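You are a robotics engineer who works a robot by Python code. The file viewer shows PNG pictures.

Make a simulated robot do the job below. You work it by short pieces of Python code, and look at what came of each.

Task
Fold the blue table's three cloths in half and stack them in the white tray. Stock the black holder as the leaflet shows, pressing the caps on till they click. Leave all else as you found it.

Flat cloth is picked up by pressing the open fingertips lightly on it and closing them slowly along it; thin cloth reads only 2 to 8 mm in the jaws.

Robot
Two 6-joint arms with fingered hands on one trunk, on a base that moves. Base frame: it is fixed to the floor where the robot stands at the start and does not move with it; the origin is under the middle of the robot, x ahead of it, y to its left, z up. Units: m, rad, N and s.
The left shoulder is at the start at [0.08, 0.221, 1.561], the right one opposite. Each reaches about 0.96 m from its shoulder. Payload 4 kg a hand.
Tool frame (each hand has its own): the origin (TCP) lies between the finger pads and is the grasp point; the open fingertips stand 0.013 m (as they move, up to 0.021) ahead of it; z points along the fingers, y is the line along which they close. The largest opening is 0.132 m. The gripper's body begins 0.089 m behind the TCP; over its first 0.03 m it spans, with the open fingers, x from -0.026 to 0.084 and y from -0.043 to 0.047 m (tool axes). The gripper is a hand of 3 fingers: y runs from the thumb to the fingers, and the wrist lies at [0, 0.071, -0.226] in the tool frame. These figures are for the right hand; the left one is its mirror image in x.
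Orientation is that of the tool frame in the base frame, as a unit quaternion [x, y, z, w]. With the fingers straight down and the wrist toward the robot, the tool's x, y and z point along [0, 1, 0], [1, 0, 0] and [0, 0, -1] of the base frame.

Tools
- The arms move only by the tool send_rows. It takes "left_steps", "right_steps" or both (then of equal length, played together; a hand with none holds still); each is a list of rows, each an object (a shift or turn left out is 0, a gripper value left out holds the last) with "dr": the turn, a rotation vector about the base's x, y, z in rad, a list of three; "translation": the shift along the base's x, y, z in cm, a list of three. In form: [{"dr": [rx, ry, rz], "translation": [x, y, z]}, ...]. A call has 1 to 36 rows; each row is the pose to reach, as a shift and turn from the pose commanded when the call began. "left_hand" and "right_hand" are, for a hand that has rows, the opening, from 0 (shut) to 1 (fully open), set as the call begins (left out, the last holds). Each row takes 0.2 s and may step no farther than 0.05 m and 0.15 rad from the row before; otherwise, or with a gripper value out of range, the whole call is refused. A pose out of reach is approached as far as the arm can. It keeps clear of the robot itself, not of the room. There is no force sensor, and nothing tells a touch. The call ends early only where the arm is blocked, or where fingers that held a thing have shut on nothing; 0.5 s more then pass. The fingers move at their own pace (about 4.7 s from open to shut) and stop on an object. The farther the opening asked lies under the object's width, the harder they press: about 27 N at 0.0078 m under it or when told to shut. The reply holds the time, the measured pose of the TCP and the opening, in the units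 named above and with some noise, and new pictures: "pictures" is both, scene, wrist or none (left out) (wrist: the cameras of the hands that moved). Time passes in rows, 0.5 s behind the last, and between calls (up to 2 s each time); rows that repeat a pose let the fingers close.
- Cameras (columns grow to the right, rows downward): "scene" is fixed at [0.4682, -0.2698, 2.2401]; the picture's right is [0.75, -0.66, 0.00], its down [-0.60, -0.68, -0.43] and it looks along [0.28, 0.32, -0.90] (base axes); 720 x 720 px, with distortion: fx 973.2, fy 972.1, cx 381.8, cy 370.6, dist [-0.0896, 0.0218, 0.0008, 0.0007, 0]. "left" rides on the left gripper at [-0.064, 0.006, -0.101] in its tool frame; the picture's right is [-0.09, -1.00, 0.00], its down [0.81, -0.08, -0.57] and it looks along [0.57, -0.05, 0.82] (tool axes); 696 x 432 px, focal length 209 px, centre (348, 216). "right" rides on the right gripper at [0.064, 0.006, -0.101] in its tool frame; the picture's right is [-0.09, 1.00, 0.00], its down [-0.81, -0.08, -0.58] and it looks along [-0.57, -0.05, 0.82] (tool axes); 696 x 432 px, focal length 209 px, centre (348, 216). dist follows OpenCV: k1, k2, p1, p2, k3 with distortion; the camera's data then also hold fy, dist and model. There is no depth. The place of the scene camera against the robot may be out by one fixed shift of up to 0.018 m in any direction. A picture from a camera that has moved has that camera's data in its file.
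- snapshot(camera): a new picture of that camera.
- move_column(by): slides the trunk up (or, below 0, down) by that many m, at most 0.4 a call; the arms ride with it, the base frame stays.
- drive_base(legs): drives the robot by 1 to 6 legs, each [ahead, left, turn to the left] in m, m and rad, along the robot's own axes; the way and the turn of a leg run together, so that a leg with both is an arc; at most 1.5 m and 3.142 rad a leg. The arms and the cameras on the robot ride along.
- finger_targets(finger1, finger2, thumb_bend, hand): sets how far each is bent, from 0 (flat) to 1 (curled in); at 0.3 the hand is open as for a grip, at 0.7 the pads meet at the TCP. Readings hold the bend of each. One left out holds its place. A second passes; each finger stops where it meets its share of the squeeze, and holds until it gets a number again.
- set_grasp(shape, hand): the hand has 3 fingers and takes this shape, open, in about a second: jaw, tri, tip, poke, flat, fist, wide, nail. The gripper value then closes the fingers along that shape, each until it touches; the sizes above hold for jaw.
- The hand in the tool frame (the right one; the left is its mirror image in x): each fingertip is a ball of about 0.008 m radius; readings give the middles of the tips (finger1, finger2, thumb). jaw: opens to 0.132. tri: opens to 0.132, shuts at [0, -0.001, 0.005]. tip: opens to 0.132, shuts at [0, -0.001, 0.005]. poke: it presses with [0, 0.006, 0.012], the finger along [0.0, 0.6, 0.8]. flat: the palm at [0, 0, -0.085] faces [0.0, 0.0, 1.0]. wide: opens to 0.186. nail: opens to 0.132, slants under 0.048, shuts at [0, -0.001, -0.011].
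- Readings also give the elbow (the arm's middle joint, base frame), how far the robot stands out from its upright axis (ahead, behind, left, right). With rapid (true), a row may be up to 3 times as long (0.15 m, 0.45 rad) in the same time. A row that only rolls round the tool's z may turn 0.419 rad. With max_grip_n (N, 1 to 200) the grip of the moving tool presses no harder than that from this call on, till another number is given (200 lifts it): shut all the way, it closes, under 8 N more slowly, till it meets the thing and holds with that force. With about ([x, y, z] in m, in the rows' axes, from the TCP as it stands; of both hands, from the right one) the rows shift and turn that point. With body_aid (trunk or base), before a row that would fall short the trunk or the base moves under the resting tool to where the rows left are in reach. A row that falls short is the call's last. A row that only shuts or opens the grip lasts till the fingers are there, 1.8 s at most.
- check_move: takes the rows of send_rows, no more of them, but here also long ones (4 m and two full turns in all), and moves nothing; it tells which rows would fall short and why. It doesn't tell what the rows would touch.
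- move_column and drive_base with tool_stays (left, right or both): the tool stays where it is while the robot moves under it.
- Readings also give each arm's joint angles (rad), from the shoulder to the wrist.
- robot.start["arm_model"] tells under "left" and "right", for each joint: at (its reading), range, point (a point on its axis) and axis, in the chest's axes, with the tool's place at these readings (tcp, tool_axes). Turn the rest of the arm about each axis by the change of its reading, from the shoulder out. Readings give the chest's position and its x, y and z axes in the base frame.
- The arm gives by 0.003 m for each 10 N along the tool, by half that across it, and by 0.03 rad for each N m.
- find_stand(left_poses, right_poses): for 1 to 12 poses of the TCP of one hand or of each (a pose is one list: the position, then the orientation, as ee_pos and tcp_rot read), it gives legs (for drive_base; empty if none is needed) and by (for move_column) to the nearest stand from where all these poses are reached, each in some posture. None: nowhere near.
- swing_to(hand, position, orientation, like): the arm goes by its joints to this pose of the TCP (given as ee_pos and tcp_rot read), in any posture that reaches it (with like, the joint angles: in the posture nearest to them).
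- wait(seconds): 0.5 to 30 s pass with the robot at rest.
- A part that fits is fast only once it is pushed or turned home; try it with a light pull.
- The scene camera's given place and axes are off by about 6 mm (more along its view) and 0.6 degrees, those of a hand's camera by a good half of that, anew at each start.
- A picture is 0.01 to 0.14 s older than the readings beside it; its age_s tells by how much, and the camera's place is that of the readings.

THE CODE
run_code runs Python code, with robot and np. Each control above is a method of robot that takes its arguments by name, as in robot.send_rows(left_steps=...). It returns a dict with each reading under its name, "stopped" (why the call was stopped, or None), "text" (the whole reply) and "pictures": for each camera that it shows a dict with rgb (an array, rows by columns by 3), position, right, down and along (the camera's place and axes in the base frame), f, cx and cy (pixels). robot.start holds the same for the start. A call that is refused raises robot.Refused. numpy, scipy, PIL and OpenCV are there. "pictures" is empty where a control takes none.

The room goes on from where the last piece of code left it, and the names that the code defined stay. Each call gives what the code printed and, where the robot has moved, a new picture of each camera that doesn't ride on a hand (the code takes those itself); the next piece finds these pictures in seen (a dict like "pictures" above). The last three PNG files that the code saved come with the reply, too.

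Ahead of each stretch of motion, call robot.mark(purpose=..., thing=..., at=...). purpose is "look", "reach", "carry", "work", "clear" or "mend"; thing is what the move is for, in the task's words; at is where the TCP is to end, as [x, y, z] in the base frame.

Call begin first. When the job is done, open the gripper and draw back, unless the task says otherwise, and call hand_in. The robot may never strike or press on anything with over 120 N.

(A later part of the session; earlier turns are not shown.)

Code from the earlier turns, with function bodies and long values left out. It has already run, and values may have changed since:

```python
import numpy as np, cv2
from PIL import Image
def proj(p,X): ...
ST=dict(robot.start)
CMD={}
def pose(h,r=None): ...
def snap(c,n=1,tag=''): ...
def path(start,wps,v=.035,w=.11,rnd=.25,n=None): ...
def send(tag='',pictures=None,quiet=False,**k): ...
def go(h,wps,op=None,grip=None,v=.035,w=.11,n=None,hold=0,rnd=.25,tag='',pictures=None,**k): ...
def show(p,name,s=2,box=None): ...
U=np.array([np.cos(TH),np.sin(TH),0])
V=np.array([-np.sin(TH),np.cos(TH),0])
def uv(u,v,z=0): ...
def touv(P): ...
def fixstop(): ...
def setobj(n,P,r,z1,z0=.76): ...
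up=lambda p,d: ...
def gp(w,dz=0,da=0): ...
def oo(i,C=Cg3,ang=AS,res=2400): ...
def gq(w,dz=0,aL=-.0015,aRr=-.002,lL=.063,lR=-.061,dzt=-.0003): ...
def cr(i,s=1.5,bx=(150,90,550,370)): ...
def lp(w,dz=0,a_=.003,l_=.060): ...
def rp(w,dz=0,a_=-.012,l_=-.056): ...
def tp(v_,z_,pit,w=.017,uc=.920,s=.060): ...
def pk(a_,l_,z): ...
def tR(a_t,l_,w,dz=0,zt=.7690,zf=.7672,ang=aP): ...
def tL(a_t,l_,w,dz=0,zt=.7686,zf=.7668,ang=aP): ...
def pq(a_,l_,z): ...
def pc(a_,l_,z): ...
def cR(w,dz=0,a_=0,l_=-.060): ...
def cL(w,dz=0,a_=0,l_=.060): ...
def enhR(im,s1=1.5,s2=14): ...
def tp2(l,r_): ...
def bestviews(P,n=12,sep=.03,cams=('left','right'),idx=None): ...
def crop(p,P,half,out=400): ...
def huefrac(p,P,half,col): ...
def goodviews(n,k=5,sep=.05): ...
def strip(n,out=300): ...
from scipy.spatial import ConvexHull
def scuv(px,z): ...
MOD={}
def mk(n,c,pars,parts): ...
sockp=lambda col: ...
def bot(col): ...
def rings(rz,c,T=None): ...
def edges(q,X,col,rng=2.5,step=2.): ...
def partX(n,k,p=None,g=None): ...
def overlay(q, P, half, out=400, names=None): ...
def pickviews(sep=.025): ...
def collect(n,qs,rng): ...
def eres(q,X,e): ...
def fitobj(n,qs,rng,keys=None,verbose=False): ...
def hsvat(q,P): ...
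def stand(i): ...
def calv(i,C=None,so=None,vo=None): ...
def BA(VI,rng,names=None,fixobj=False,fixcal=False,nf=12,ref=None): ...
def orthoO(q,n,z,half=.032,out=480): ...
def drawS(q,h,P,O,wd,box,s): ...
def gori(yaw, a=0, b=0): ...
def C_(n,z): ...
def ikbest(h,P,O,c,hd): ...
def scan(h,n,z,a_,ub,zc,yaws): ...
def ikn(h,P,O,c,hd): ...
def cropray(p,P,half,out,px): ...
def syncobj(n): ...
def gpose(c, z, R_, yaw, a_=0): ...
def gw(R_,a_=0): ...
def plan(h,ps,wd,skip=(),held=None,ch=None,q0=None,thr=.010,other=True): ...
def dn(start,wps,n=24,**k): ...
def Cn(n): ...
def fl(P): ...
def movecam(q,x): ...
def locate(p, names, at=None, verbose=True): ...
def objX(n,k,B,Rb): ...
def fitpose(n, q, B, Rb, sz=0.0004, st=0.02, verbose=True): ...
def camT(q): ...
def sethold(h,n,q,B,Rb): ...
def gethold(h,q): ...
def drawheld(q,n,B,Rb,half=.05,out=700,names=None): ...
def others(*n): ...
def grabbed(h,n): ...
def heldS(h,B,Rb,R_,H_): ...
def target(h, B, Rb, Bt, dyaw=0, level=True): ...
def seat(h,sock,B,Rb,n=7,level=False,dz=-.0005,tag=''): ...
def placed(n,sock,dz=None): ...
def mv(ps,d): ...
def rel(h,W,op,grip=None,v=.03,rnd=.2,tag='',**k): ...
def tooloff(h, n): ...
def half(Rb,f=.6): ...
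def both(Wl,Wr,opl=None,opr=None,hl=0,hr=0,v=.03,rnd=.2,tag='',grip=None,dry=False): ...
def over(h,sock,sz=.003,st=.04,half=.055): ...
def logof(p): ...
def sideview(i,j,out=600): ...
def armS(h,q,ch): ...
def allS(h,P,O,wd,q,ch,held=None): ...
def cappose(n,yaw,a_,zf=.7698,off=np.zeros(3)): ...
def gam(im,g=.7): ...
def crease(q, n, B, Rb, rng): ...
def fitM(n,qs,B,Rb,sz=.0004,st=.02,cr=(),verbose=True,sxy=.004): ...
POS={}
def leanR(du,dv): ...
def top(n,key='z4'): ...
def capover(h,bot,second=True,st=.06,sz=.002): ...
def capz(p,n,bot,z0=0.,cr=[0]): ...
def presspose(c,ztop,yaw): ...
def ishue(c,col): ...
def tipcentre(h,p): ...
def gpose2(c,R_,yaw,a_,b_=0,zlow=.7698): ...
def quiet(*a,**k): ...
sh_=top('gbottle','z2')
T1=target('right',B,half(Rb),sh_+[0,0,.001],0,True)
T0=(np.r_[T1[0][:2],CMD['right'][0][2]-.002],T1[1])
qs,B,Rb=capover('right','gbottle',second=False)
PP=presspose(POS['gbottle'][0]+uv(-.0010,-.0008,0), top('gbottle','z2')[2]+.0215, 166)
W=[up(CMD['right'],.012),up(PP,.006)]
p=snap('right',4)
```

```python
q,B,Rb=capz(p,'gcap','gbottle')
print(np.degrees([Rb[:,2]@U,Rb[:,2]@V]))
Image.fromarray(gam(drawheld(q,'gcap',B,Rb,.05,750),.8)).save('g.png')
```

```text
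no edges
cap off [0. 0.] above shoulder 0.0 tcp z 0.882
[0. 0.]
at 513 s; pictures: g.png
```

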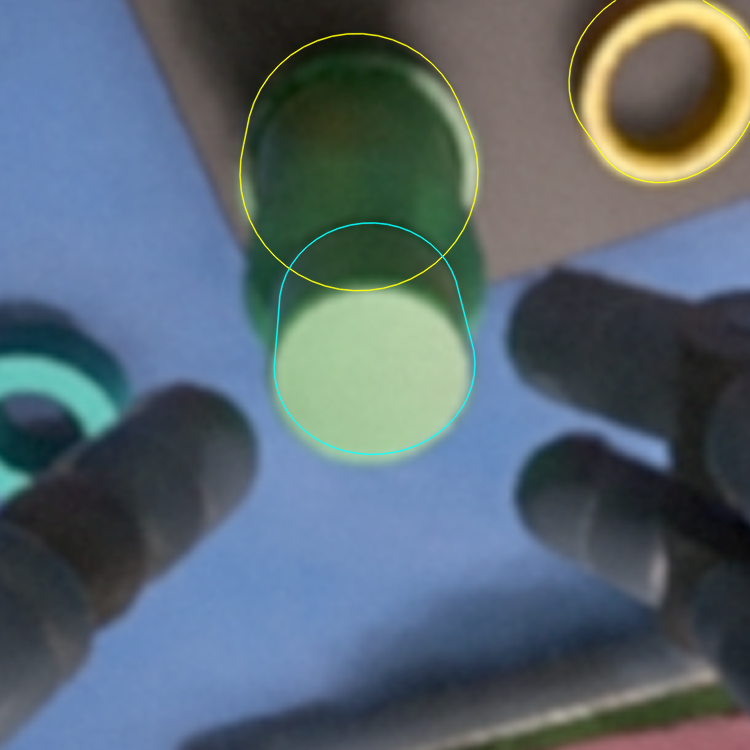

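```python
send(right=[CMD['right']],right_hand=0)
print(ST['right_width'])
ps=path(CMD['right'],[up(PP,-.020)],n=8);send(right=ps+[ps[-1]]);fixstop()
p1=snap('right',3)
print(pose('right')[0]-PP[0])
show(p1) if False else Image.fromarray(gam(p1['rgb'],.8)).save('g.png')
```

```text
right t=514.6 P [0.9495 0.2167 0.8822] err mm [-0.6  1.2 -0.3] rot [ 0.004 -0.001  0.   ] w 0.0 q [-0.52  0.5   1.61 -0.43 -1.61 -2.5 ] stop None
0.0
right t=516.8 P [0.949  0.2179 0.8742] err mm [-1.1  2.4 17.7] rot [ 0.002 -0.013  0.   ] w 0.0 q [-0.52  0.5   1.58 -0.43 -1.57 -2.48] stop None
[-0.0011  0.0024 -0.0023]
at 517 s; pictures: scene, g.png
```

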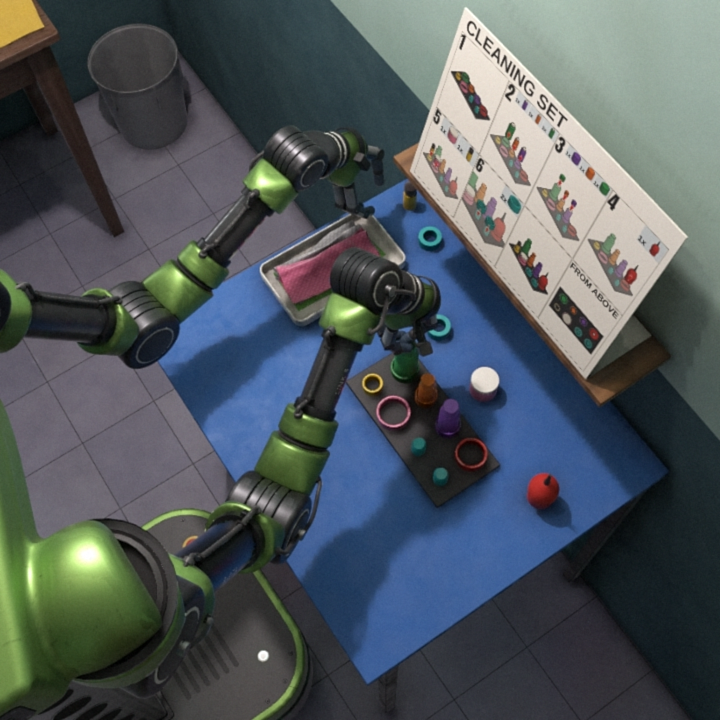

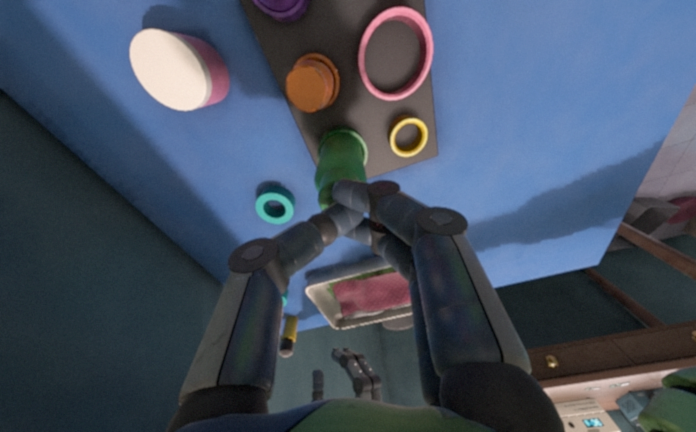

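```python
send(right=path(CMD['right'],[up(PP,.003)],n=4))
G=gpose(POS['gbottle'][0]+uv(-.001,-.0013,0), top('gbottle','z2')[2]+.0125, .0135,166,-1)
send(right=[CMD['right']],right_hand=.030/.132)
print(ST['right_width'])
p=snap('right',4)
q,sh=locate(p,others('gcap'))
Image.fromarray(gam(drawheld(q,'gcap',top('gbottle','z2'),np.eye(3),.05,750),.8)).save('g.png')
plan('right',dn(CMD['right'],[G],5),.030,skip=('gbottle_n',))
```

```text
right t=518.4 P [0.9496 0.2169 0.8792] err mm [-0.5  1.4 -0.3] rot [ 0.004 -0.001  0.   ] w 0.0 q [-0.52  0.5   1.61 -0.43 -1.6  -2.5 ] stop None
right t=519.3 P [0.9495 0.2168 0.8792] err mm [-0.6  1.3 -0.3] rot [ 0.004 -0.001  0.   ] w 0.0336 q [-0.52  0.5   1.61 -0.43 -1.6  -2.5 ] stop None
0.0336
cam corr at tcp (u,v,z) mm [ 1.79 -0.03 -0.2 ] rot mrad [-0.3 -2.5  0.9] n 302 med 0.25
right ik err 0.0000 margin 0.41 j6max -1.53 [-0.52  0.47  1.58 -0.46 -1.53 -2.47] {'gbottle': (0.0063, 5, 24)}
at 519 s; pictures: scene, g.png
```

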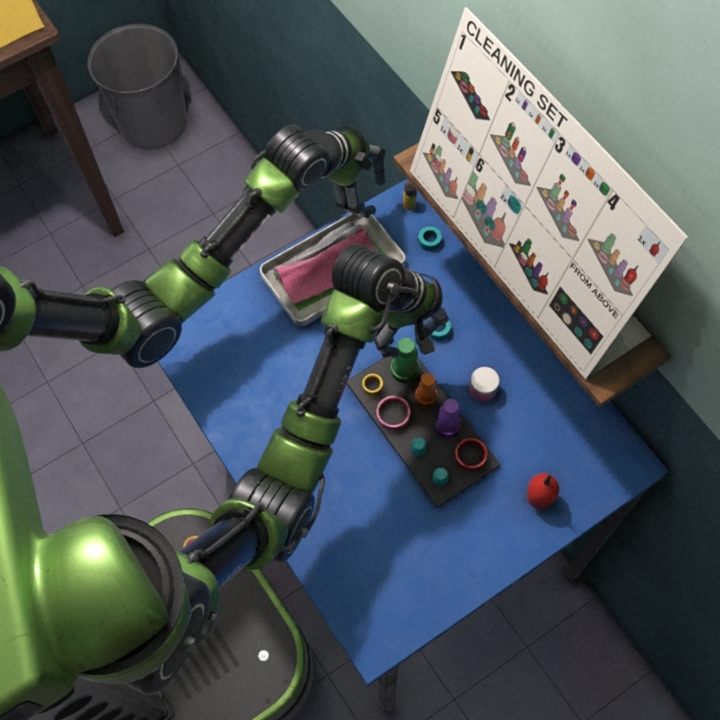

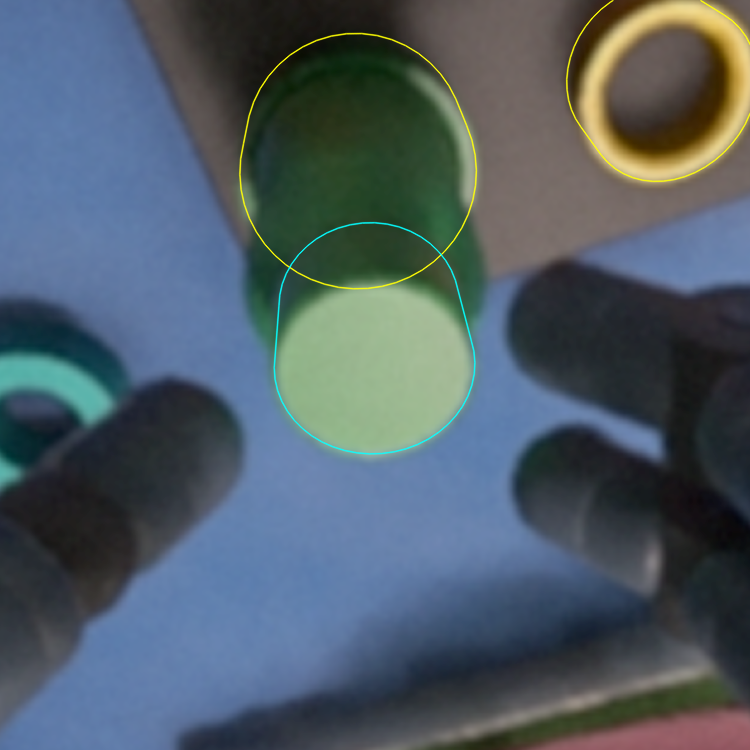

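```python
go('right',[G],n=4)
go('right',[CMD['right']],op=0,grip=3,n=1)
print(ST['right_width'])
pa=snap('right',4)
send(right=path(CMD['right'],[up(G,.010)],n=4));fixstop()
pb=snap('right',4)
ims=[]
for p_ in(pa,pb):
    q,sh=locate(p_,others('gcap'))
    im=drawheld(q,'gcap',top('gbottle','z2'),np.eye(3),.05,750);ims.append(gam(im,.7))
Image.fromarray(np.hstack(ims)).save('g.png')
pl=snap('left',6);Image.fromarray(gam(pl['rgb'],.8)).save('h.png')
```

```text
right t=520.5 P [0.9476 0.2173 0.8595] err mm [-0.5  1.5 -0.1] rot [-0.002  0.002 -0.001] w 0.0296 q [-0.53  0.46  1.6  -0.46 -1.54 -2.47] stop None
right t=521.7 P [0.9475 0.2174 0.8593] err mm [-0.6  1.6 -0.3] rot [-0.002  0.002 -0.001] w 0.0188 q [-0.53  0.46  1.6  -0.46 -1.54 -2.47] stop None
0.0188
right t=523.0 P [0.9475 0.2173 0.8691] err mm [-0.6  1.5 -0.5] rot [-0.002  0.002 -0.001] w 0.0188 q [-0.53  0.47  1.61 -0.46 -1.57 -2.48] stop None
cam corr at tcp (u,v,z) mm [ 1.73 -0.11 -0.13] rot mrad [-0.7 -3.3  0.3] n 275 med 0.23
cam corr at tcp (u,v,z) mm [ 1.74 -0.06 -0.34] rot mrad [-0.3 -3.6  0. ] n 296 med 0.25
at 523 s; pictures: scene, g.png, h.png
```

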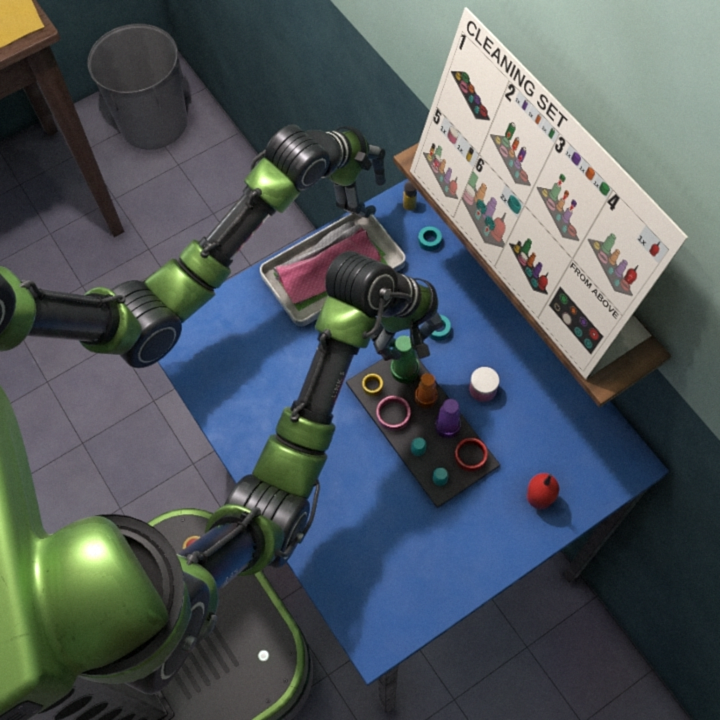

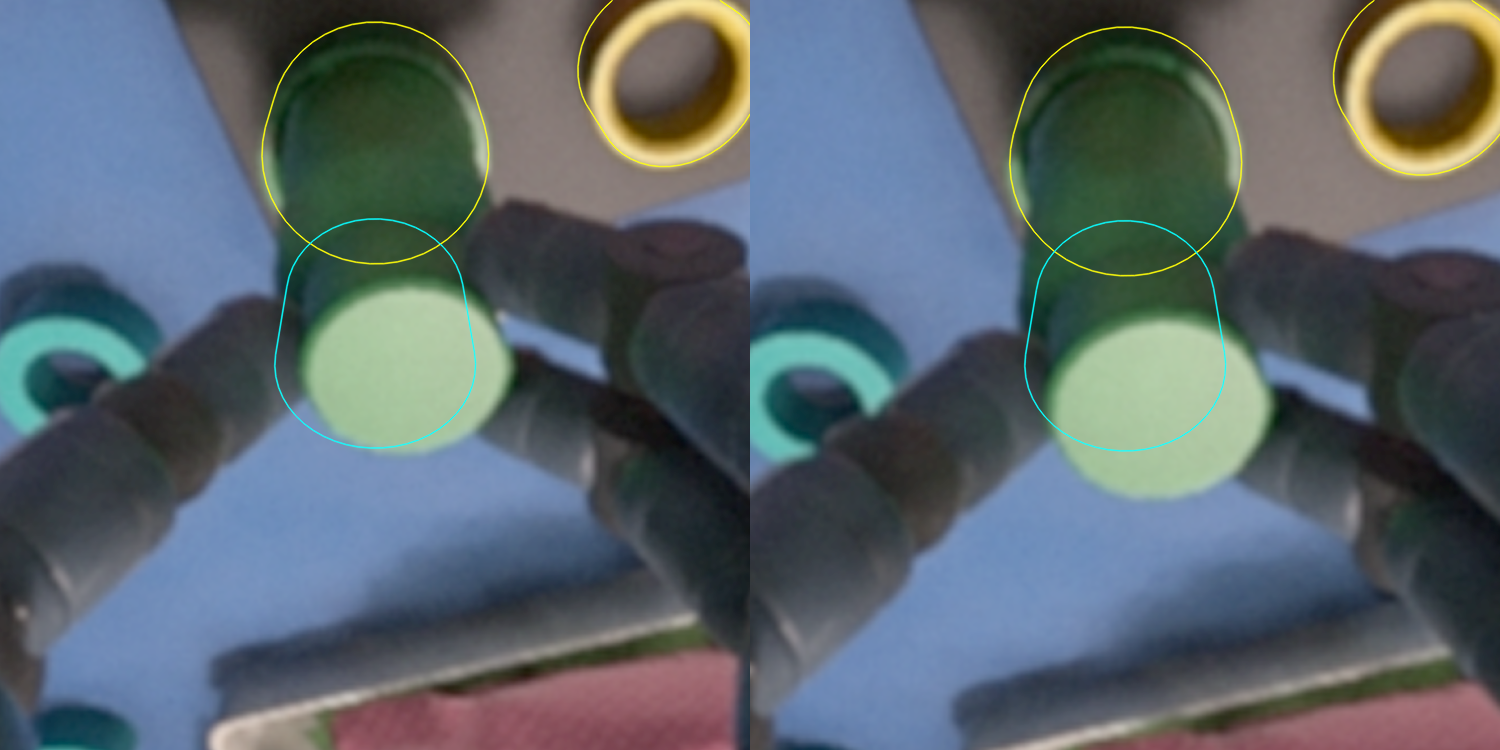

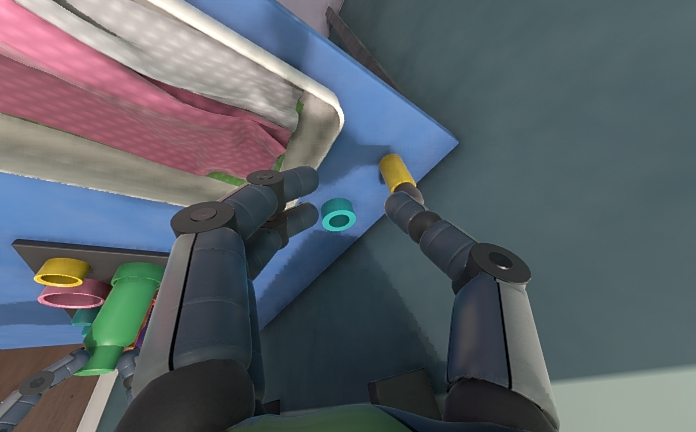

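```python
im=Image.fromarray(pl['rgb']).crop((20,230,200,410)).resize((900,900),Image.BICUBIC)
ql,_=locate(pl,others('gcap'))
A=np.array(im)
for k in range(2):
    z=(proj(ql,objX('gbottle',k,*POS['gbottle']))-[20,230]+.5)*5-.5;z=z[ConvexHull(z).vertices];cv2.polylines(A,[(z*16).astype(np.int32)],True,(255,255,0),1,cv2.LINE_AA,4)
Image.fromarray(np.hstack([np.array(im),A])).save('g.png')
```

```text
cam corr at tcp (u,v,z) mm [-0.15  0.31  0.6 ] rot mrad [ 0.7 -2.6  0.2] n 267 med 0.2
at 523 s; pictures: g.png
```

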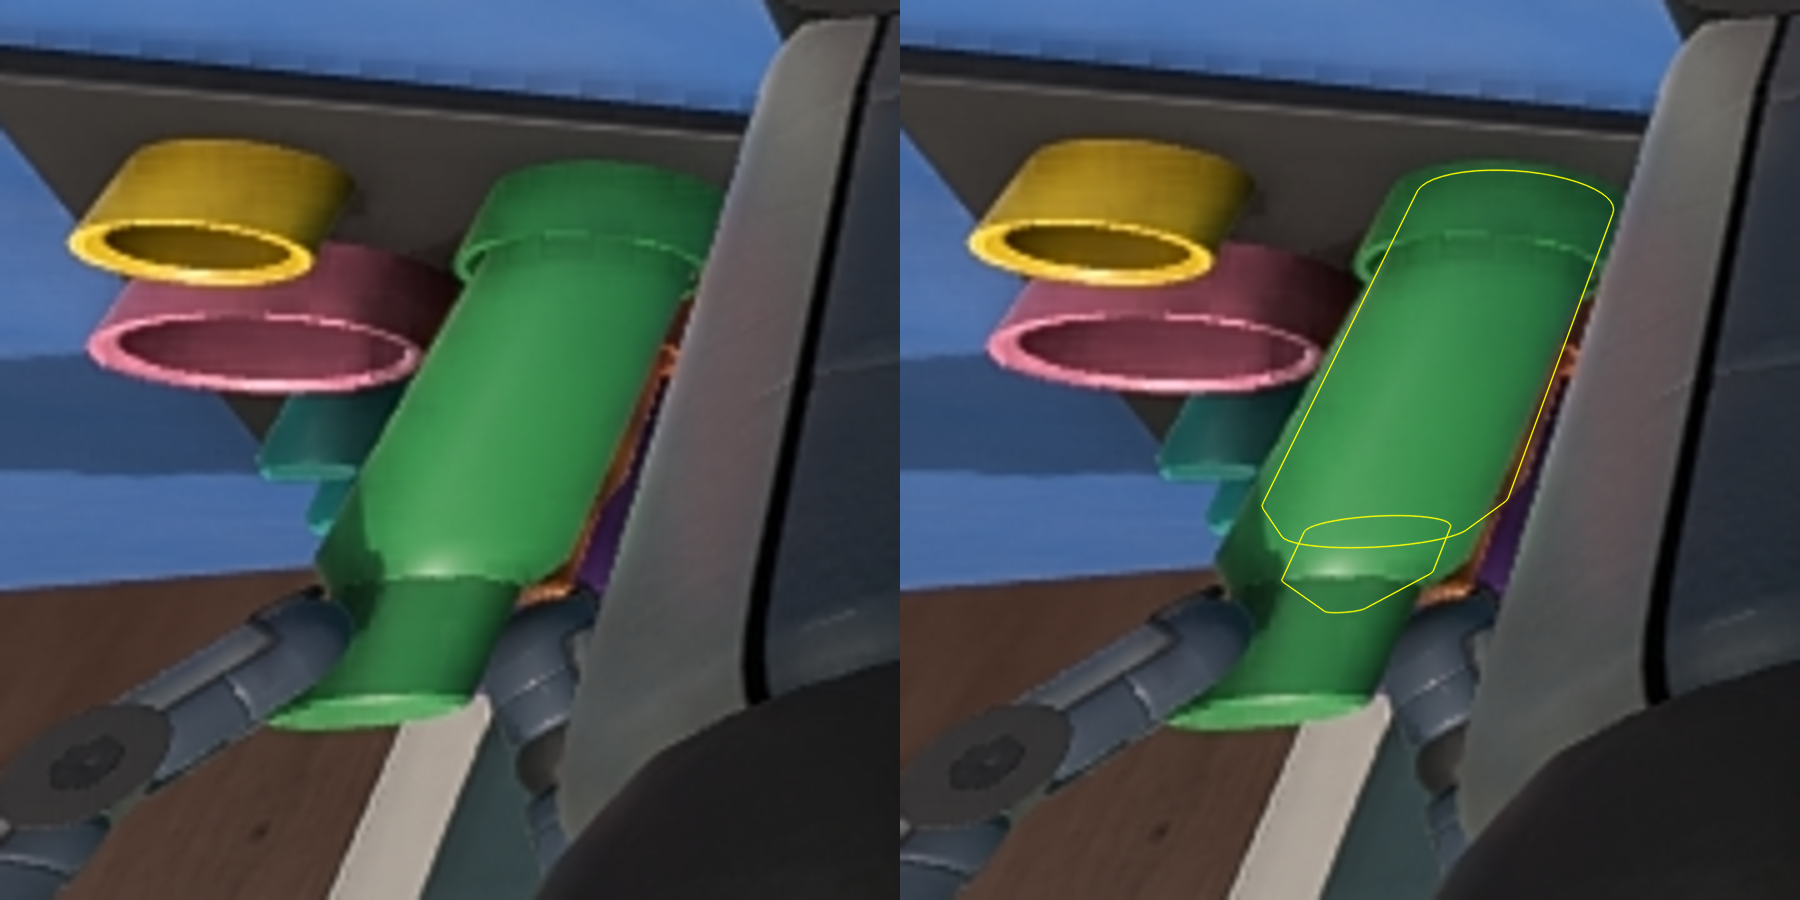

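```python
send(right=path(CMD['right'],[up(G,-.0005)],n=4))
setobj('gbottle_n',Cn('gsock'),.014,.866)
GB=gpose(Cn('blower')-.0012*U-.0008*V,.801,.0237,160,6)
print(MOD['blower']['p'],gw(.0237,6))
W1=[up(CMD['right'],.034)]
W2=[(uv(.915,.22,.897),GB[1]),(uv(.945,.11,.888),GB[1]),up(GB,.072),up(GB,.03)]
plan('right',dn(CMD['right'],W1,6),.031)
plan('right',dn(W1[0],W2,24),.068)
plan('right',dn(W2[-1],[GB],8),.066)
TBs=mv(GB,uv(.9125-.9643,.150-.0361,.0074))
plan('right',dn(up(TBs,.04),[TBs],8),.056,skip=('rsock',))
```

```text
right t=524.2 P [0.9475 0.217  0.8591] err mm [-0.6  1.2  0. ] rot [-0.002  0.002 -0.001] w 0.0188 q [-0.53  0.46  1.6  -0.46 -1.54 -2.47] stop None
{'u': 0.9642811108116561, 'v': 0.03605945269380411, 'Rf': 0.019787446641478537, 'z1': 0.7750123690390437, 'Ra': 0.02308824308067555, 'Rb': 0.02345934446534438, 'Rc': 0.018296869417069955, 'Rd': 0.00899918132069267, 'z2': 0.8307934319936117} 0.044377157538378745
right ik err 0.0000 margin 0.40 j6max -1.53 [-0.52  0.51  1.63 -0.46 -1.61 -2.51] {'gbottle': (0.006, 0, 24), 'gbottle_n': (0.0015, 0, 24)}
right ik err 0.0000 margin 0.15 j6max -1.26 [ 0.04  0.32  1.71 -0.24 -1.26 -2.84] {}
right ik err 0.0000 margin 0.16 j6max -1.18 [ 0.04  0.3   1.65 -0.25 -1.18 -2.82] {'blower': (0.0078, 8, 24)}
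right ik err 0.0000 margin 0.35 j6max -1.32 [-0.22  0.2   1.81 -0.42 -1.32 -2.6 ] {'peg2': (0.0072, 8, 0)}
at 524 s; pictures: scene
```

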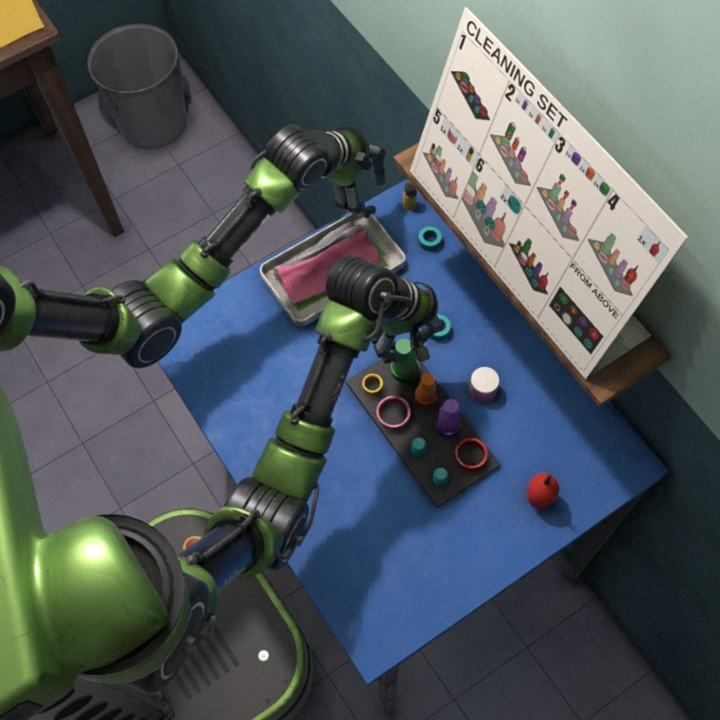

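```python
W=[up(CMD['right'],.036),(uv(.915,.22,.899),GB[1]),(uv(.945,.11,.890),GB[1]),up(GB,.074),up(GB,.03)]
plan('right',dn(CMD['right'],W,30,rnd=.2),.05)
robot.mark(purpose='reach',thing='blower',at=[float(x) for x in GB[0]])
ps=[CMD['right']]*2+path(CMD['right'],W,.03,.11,.2)
print(len(ps))
send(right=ps,right_hand=.066/.132,max_grip_n=200);fixstop()
x,q,B=tooloff('right','blower')
Image.fromarray(np.hstack([gam(drawheld(q,'blower',B,np.eye(3),.07,750),.8)])).save('g.png')
Image.fromarray(gam(q['rgb'],.8)).save('h.png')
```

```text
right ik err 0.0000 margin 0.15 j6max -1.26 [ 0.04  0.32  1.71 -0.24 -1.26 -2.84] {'blower': (0.0028, 30, 12)}
17
right t=529.4 P [ 0.9597 -0.0828  0.8347] err mm [-0.7  0.5 -0.7] rot [-0.    -0.001  0.003] w 0.0656 q [ 0.04  0.31  1.73 -0.24 -1.26 -2.84] stop None
cam corr at tcp (u,v,z) mm [ 0.77 -0.54  0.31] rot mrad [ 0.5 -2.8 -1.1] n 92 med 0.19
blower base [0.9637 0.0353] 0.7607 shift mm [-0.56 -0.8  -0.12] lean (u,v) deg [-0.   0.1] n 66 med 0.48
axis in tool mm [-0.4  0.3  4.5]
at 529 s; pictures: scene, g.png, h.png
```

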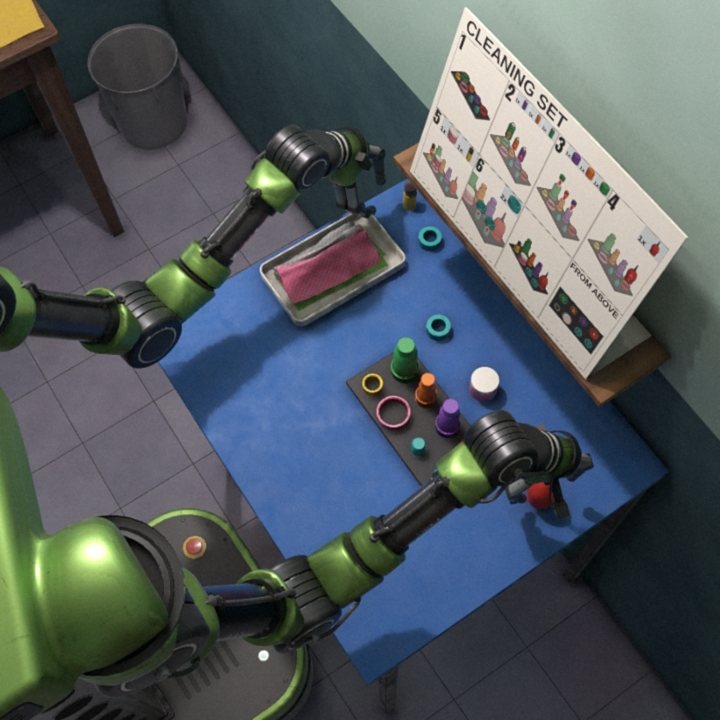

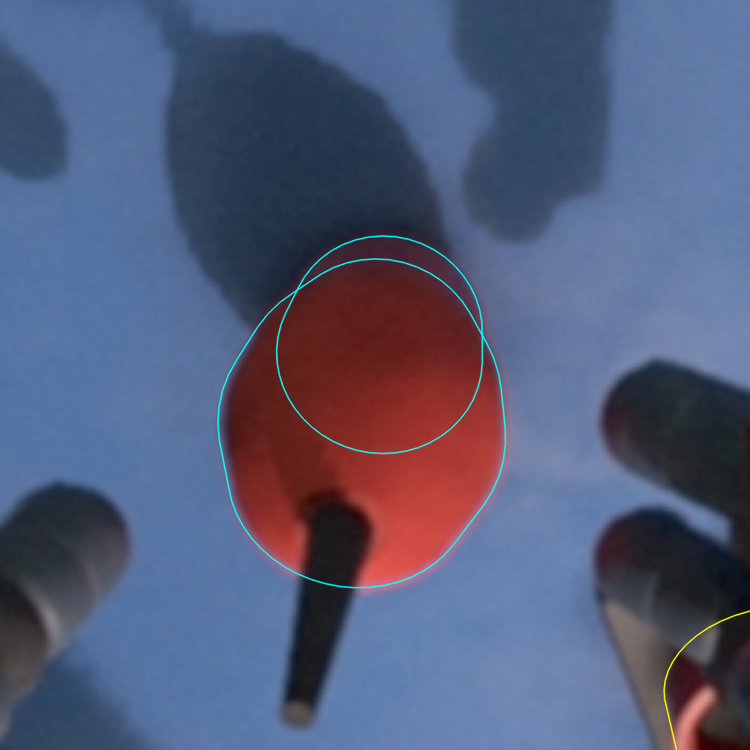

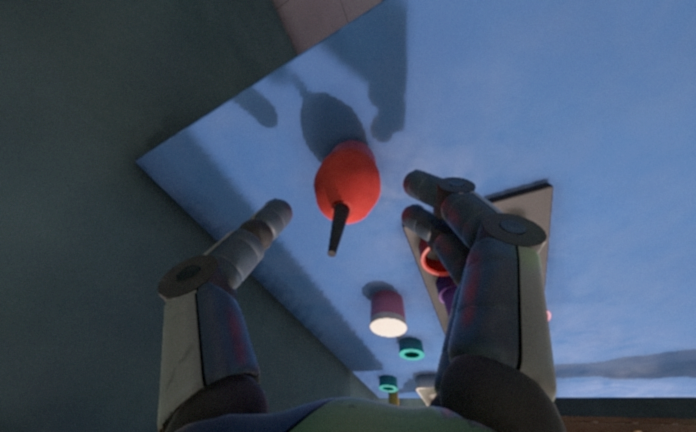

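```python
GB2=mv(up(GB,-.002),GB[1]@np.array([-.0004,-.0008,0])*[1,1,0])
go('right',[GB2],n=5)
go('right',[CMD['right']],op=0,grip=12,n=1)
print(ST['right_width'])
q,B,Rb,sh=grabbed('right','blower')
```

```text
right t=530.7 P [ 0.9609 -0.0832  0.8032] err mm [-0.4  0.1 -0.2] rot [-0.002 -0.003  0.002] w 0.0656 q [ 0.04  0.28  1.67 -0.25 -1.18 -2.82] stop None
right t=532.4 P [ 0.9609 -0.0832  0.8032] err mm [-0.4  0.1 -0.2] rot [-0.001 -0.004  0.003] w 0.04 q [ 0.04  0.28  1.67 -0.25 -1.18 -2.82] stop None
0.04
cam corr at tcp (u,v,z) mm [ 1.13 -0.35  0.16] rot mrad [ 0.7 -2.4 -0.8] n 116 med 0.17
blower base [0.9611 0.0359] 0.7608 shift mm [-3.17 -0.14 -0.08] lean (u,v) deg [-0.1  0.7] n 61 med 0.49
at 532 s; pictures: scene, g.png
```

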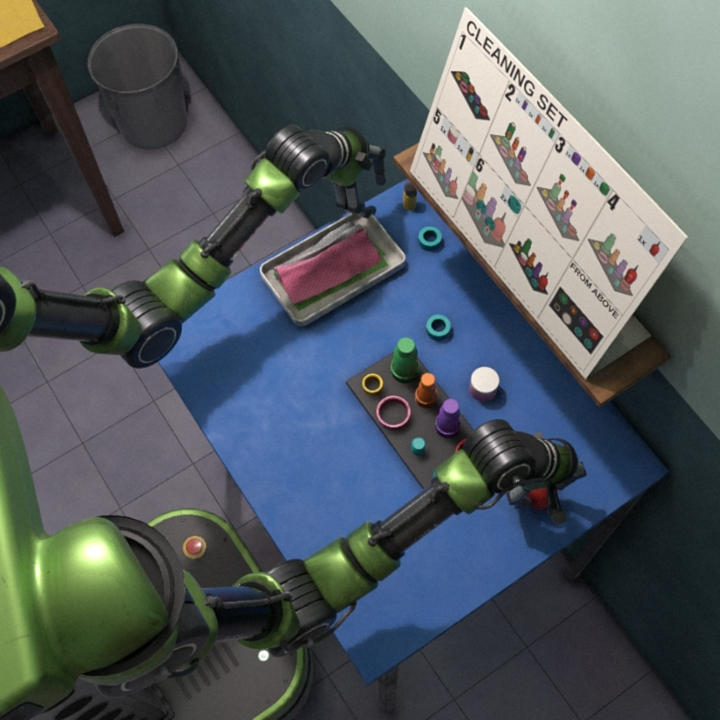

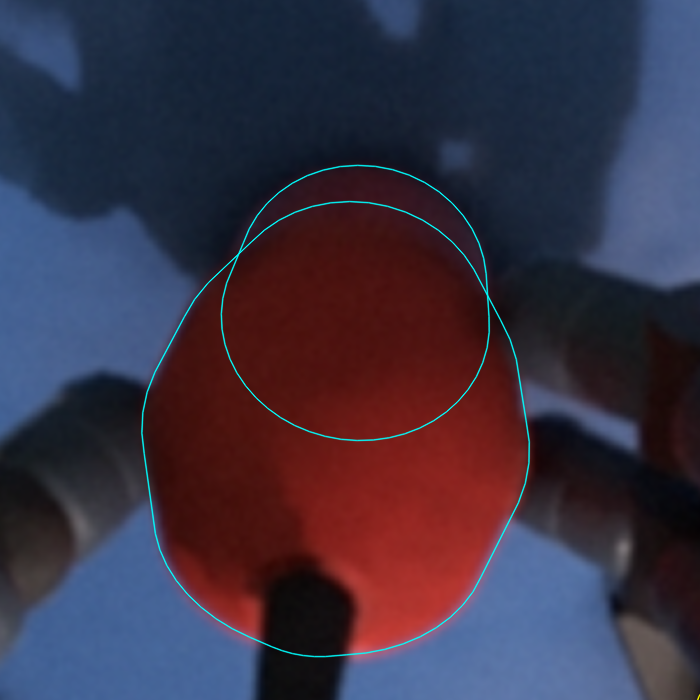

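```python
TG=target('right',B,Rb,C_('rsock',.7866+.006),0,level=False)
W=[up(CMD['right'],.028),mv(TG,uv(.014,-.04,.008)),TG]
hs=heldS('right',B,Rb,.021,.068)
plan('right',dn(CMD['right'],W,20),.04,held=hs)
robot.mark(purpose='carry',thing='blower',at=[float(x) for x in up(TG,-.025)[0]])
go('right',W,v=.025)
q,B,Rb=over('right','rsock',half=.06)
```

```text
right ik err 0.0000 margin 0.18 j6max -1.18 [-0.22  0.23  1.84 -0.41 -1.37 -2.63] {'rsock': (-0.0042, 20, 46), 'table': (-0.0103, 0, 46)}
right t=534.8 P [0.9263 0.0369 0.8346] err mm [-0.8  1.  -0.7] rot [-0.002 -0.003  0.002] w 0.04 q [-0.23  0.22  1.86 -0.42 -1.37 -2.63] stop None
cam corr at tcp (u,v,z) mm [ 1.25  0.23 -0.01] rot mrad [-0.  -2.5 -2.3] n 194 med 0.29
predicted off (u,v) mm [-0.28  1.48] z 0.792 lean [-0.2  0.8]
blower base [0.9126 0.1508] 0.7922 shift mm [ 0.37 -0.67  0.28] lean (u,v) deg [-0.6  2.2] n 65 med 0.27
measured off (u,v) mm [0.1 0.8]
at 535 s; pictures: scene, g.png
```

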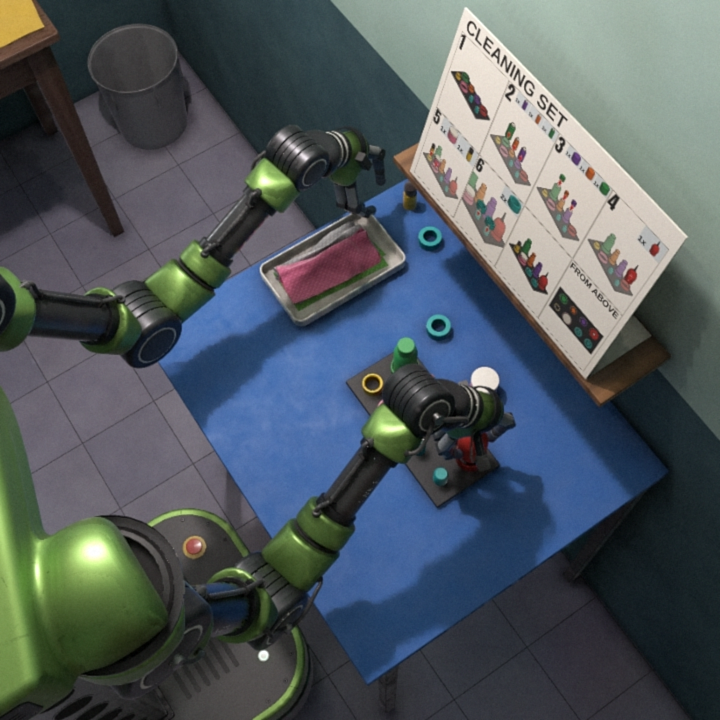

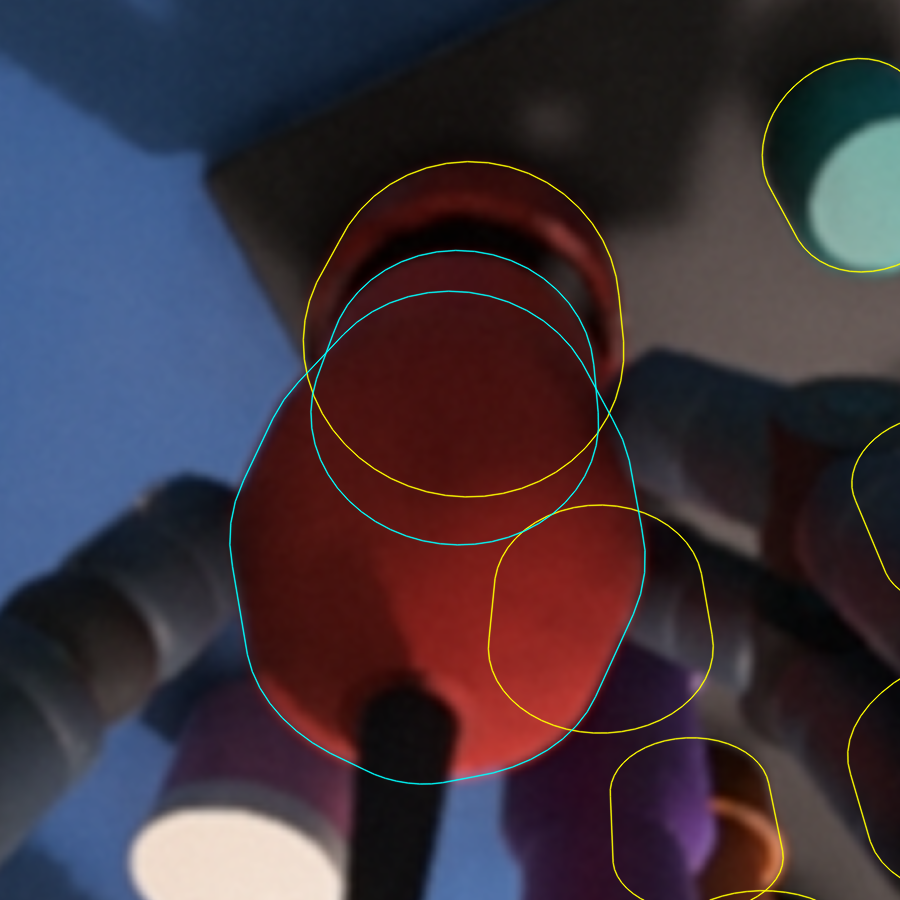

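```python
seat('right','rsock',B+uv(0,.0003,0),Rb);fixstop()
q,B,Rb=over('right','rsock',half=.06)
print(pose('right')[0],CMD['right'][0])
```

```text
right t=537.1 P [0.9265 0.0356 0.8107] err mm [-0.3  0.8 -0. ] rot [ 0.001 -0.003  0.004] w 0.04 q [-0.22  0.2   1.81 -0.42 -1.31 -2.6 ] stop None
cam corr at tcp (u,v,z) mm [1.41 0.43 0.01] rot mrad [-0.  -3.1 -0.4] n 150 med 0.2
predicted off (u,v) mm [0.2  0.26] z 0.7681 lean [-0.2  0.8]
blower base [0.9144 0.1499] 0.7682 shift mm [ 1.72 -0.36  0.09] lean (u,v) deg [-2.   2.1] n 44 med 0.25
measured off (u,v) mm [ 1.93 -0.09]
[0.9265 0.0356 0.8107] [0.9268 0.0348 0.8107]
at 537 s; pictures: scene, g.png
```

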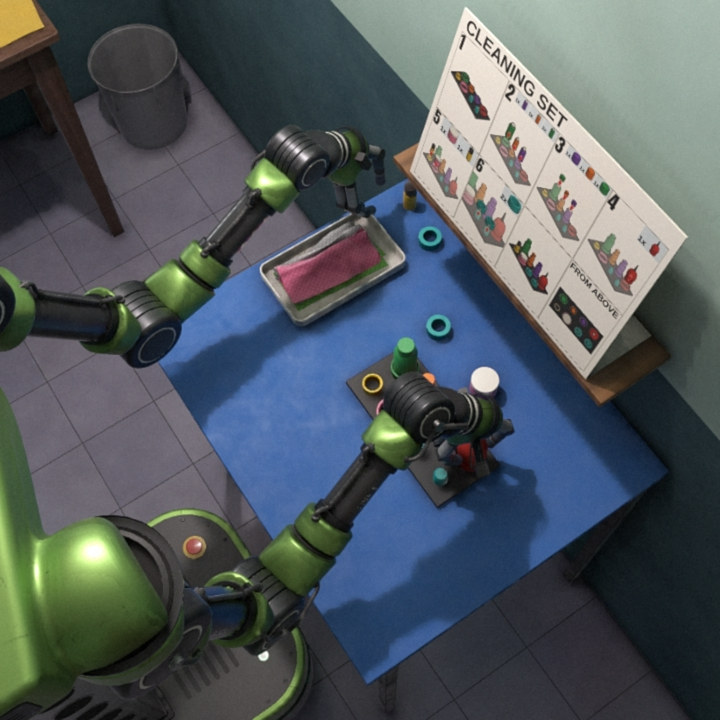

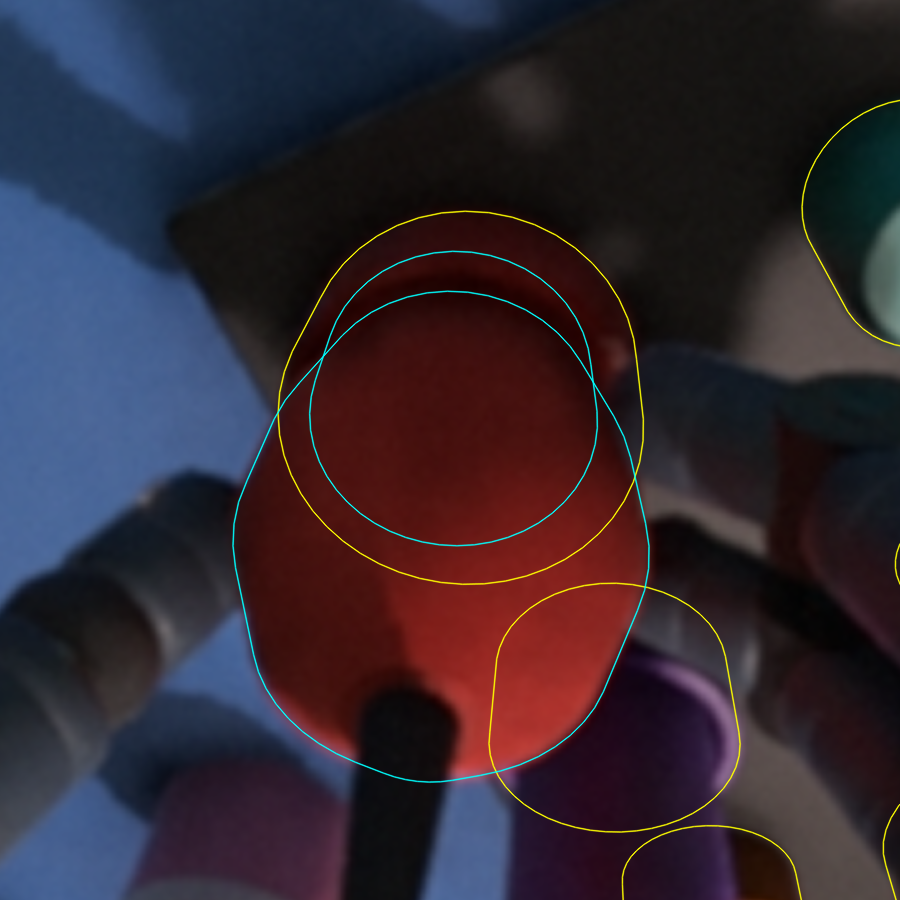

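```python
placed('blower','rsock')
print(MOD['jar']['p'],MOD['vial']['p'])
for yaw in(110,120,130,140,150,160):
  for a in (0,4):
    GJ=gpose(Cn('jar'),.791,.0223,yaw,a);TJ=gpose(Cn('ksock'),.791+.0074,.0223,yaw,a)
    print(yaw,a,'pick ',quiet('right',dn(up(GJ,.05),[GJ],5),.062,skip=('jar',),thr=.015,other=False))
    print(yaw,a,'place',quiet('right',dn(up(TJ,.05),[TJ],5),.054,skip=('jar',),thr=.015,other=False))
```

```text
{'u': 1.0017065865983499, 'v': 0.23428289281382336, 'R': 0.022294695678629475, 'z1': 0.7918881300669741, 'zt': 0.80047733701611} {'u': 1.112866785561988, 'v': 0.5987943728842824, 'R': 0.011632479299572087, 'z1': 0.7975}
110 0 pick  right ik err 0.0000 margin 0.24 j6max -1.66 [-0.35  0.72  0.95 -0.7  -1.66 -1.63] {'shelf': (-0.0066, 0, 45), 'leaflet': (0.0028, 0, 45)}
110 0 place right ik err 0.0126 margin 0.00 j6max -1.97 [-0.54  0.37  1.56 -0.75 -1.97 -1.67] {'ysock': (0.0056, 5, 12), 'ksock': (0.0055, 5, 24)}
110 4 pick  right ik err 0.0000 margin 0.25 j6max -1.66 [-0.38  0.73  0.93 -0.77 -1.66 -1.61] {'shelf': (-0.0037, 0, 45), 'leaflet': (0.0056, 0, 45)}
110 4 place right ik err 0.0112 margin 0.00 j6max -1.97 [-0.57  0.38  1.54 -0.83 -1.97 -1.66] {'ysock': (0.0038, 5, 12), 'ksock': (0.0049, 5, 12)}
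120 0 pick  right ik err 0.0000 margin 0.33 j6max -1.57 [-0.35  0.68  1.03 -0.69 -1.57 -1.79] {'shelf': (-0.004, 0, 45), 'leaflet': (0.0052, 0, 45)}
120 0 place right ik err 0.0000 margin 0.04 j6max -1.87 [-0.54  0.34  1.61 -0.74 -1.87 -1.8 ] {'ysock': (0.0066, 5, 12), 'ksock': (0.0055, 5, 24), 'pbottle': (0.0138, 5, 29), 'pbottle_n': (0.0135, 5, 31)}
120 4 pick  right ik err 0.0000 margin 0.34 j6max -1.57 [-0.38  0.67  1.03 -0.76 -1.57 -1.76] {'shelf': (0.0007, 0, 45), 'leaflet': (0.0095, 0, 45)}
120 4 place right ik err 0.0000 margin 0.05 j6max -1.87 [-0.57  0.34  1.59 -0.81 -1.87 -1.79] {'ysock': (0.0049, 5, 12), 'ksock': (0.0049, 5, 0)}
130 0 pick  right ik err 0.0000 margin 0.41 j6max -1.49 [-0.35  0.64  1.11 -0.65 -1.49 -1.95] {'shelf': (-0.0, 0, 45), 'leaflet': (0.0085, 0, 38)}
130 0 place right ik err 0.0000 margin 0.13 j6max -1.78 [-0.54  0.31  1.65 -0.71 -1.78 -1.94] {'ysock': (0.0093, 5, 12), 'ksock': (0.0055, 5, 24), 'pbottle': (0.0111, 5, 29), 'pbottle_n': (0.0104, 5, 31)}
130 4 pick  right ik err 0.0000 margin 0.43 j6max -1.48 [-0.37  0.62  1.12 -0.72 -1.48 -1.92] {'shelf': (0.0063, 0, 45), 'leaflet': (0.0143, 0, 38)}
130 4 place right ik err 0.0000 margin 0.15 j6max -1.76 [-0.57  0.3   1.65 -0.78 -1.76 -1.92] {'ysock': (0.0079, 5, 12), 'ksock': (0.0049, 5, 0), 'pbottle': (0.0145, 5, 28), 'pbottle_n': (0.0142, 5, 31)}
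140 0 pick  right ik err 0.0000 margin 0.50 j6max -1.40 [-0.34  0.6   1.17 -0.6  -1.4  -2.11] {'shelf': (0.0006, 0, 38), 'leaflet': (0.0084, 0, 38)}
140 0 place right ik err 0.0000 margin 0.22 j6max -1.68 [-0.53  0.28  1.7  -0.66 -1.68 -2.08] {'osock': (0.0143, 5, 24), 'ysock': (0.0135, 5, 12), 'ksock': (0.0055, 5, 24), 'pbottle': (0.0119, 5, 29), 'pbottle_n': (0.0114, 5, 31), 'obottle': (0.0118, 5, 27), 'obottle_n': (0.0127, 5, 30)}
140 4 pick  right ik err 0.0000 margin 0.52 j6max -1.39 [-0.36  0.57  1.2  -0.67 -1.39 -2.08] {'obottle_n': (0.0147, 4, 7), 'shelf': (0.0078, 0, 38)}
140 4 place right ik err 0.0000 margin 0.25 j6max -1.66 [-0.57  0.26  1.7  -0.73 -1.66 -2.05] {'ysock': (0.0124, 5, 12), 'ksock': (0.0049, 5, 0), 'obottle': (0.0119, 5, 27), 'obottle_n': (0.0127, 5, 30)}
150 0 pick  right ik err 0.0000 margin 0.57 j6max -1.33 [-0.33  0.57  1.22 -0.52 -1.33 -2.28] {'shelf': (0.0005, 0, 38), 'leaflet': (0.0083, 0, 38)}
150 0 place right ik err 0.0000 margin 0.31 j6max -1.59 [-0.52  0.25  1.74 -0.59 -1.59 -2.22] {'osock': (0.0097, 5, 24), 'ksock': (0.0055, 5, 24), 'obottle': (0.0033, 5, 27), 'obottle_n': (0.0035, 5, 30)}
150 4 pick  right ik err 0.0000 margin 0.60 j6max -1.30 [-0.35  0.54  1.26 -0.59 -1.3  -2.25] {'obottle_n': (0.0145, 4, 7), 'shelf': (0.0087, 0, 38)}
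150 4 place right ik err 0.0000 margin 0.34 j6max -1.56 [-0.55  0.23  1.75 -0.66 -1.56 -2.2 ] {'osock': (0.0112, 5, 24), 'ksock': (0.0049, 5, 12), 'obottle': (0.0038, 5, 27), 'obottle_n': (0.004, 5, 30)}
160 0 pick  right ik err 0.0000 margin 0.49 j6max -1.26 [-0.31  0.54  1.27 -0.43 -1.26 -2.46] {'shelf': (0.0005, 0, 38), 'leaflet': (0.0083, 0, 38)}
160 0 place right ik err 0.0000 margin 0.38 j6max -1.51 [-0.51  0.23  1.77 -0.51 -1.51 -2.38] {'osock': (0.0064, 5, 24), 'ksock': (0.0055, 5, 24), 'obottle': (-0.0046, 5, 27), 'obottle_n': (-0.0056, 5, 30)}
160 4 pick  right ik err 0.0000 margin 0.51 j6max -1.22 [-0.33  0.5   1.31 -0.49 -1.22 -2.43] {'shelf': (0.0093, 0, 38)}
160 4 place right ik err 0.0000 margin 0.43 j6max -1.47 [-0.53  0.2   1.8  -0.57 -1.47 -2.35] {'osock': (0.0083, 5, 24), 'ksock': (0.0049, 5, 12), 'obottle': (-0.0037, 5, 27), 'obottle_n': (-0.004, 5, 30)}
at 537 s; pictures: none, as the robot has not moved
```

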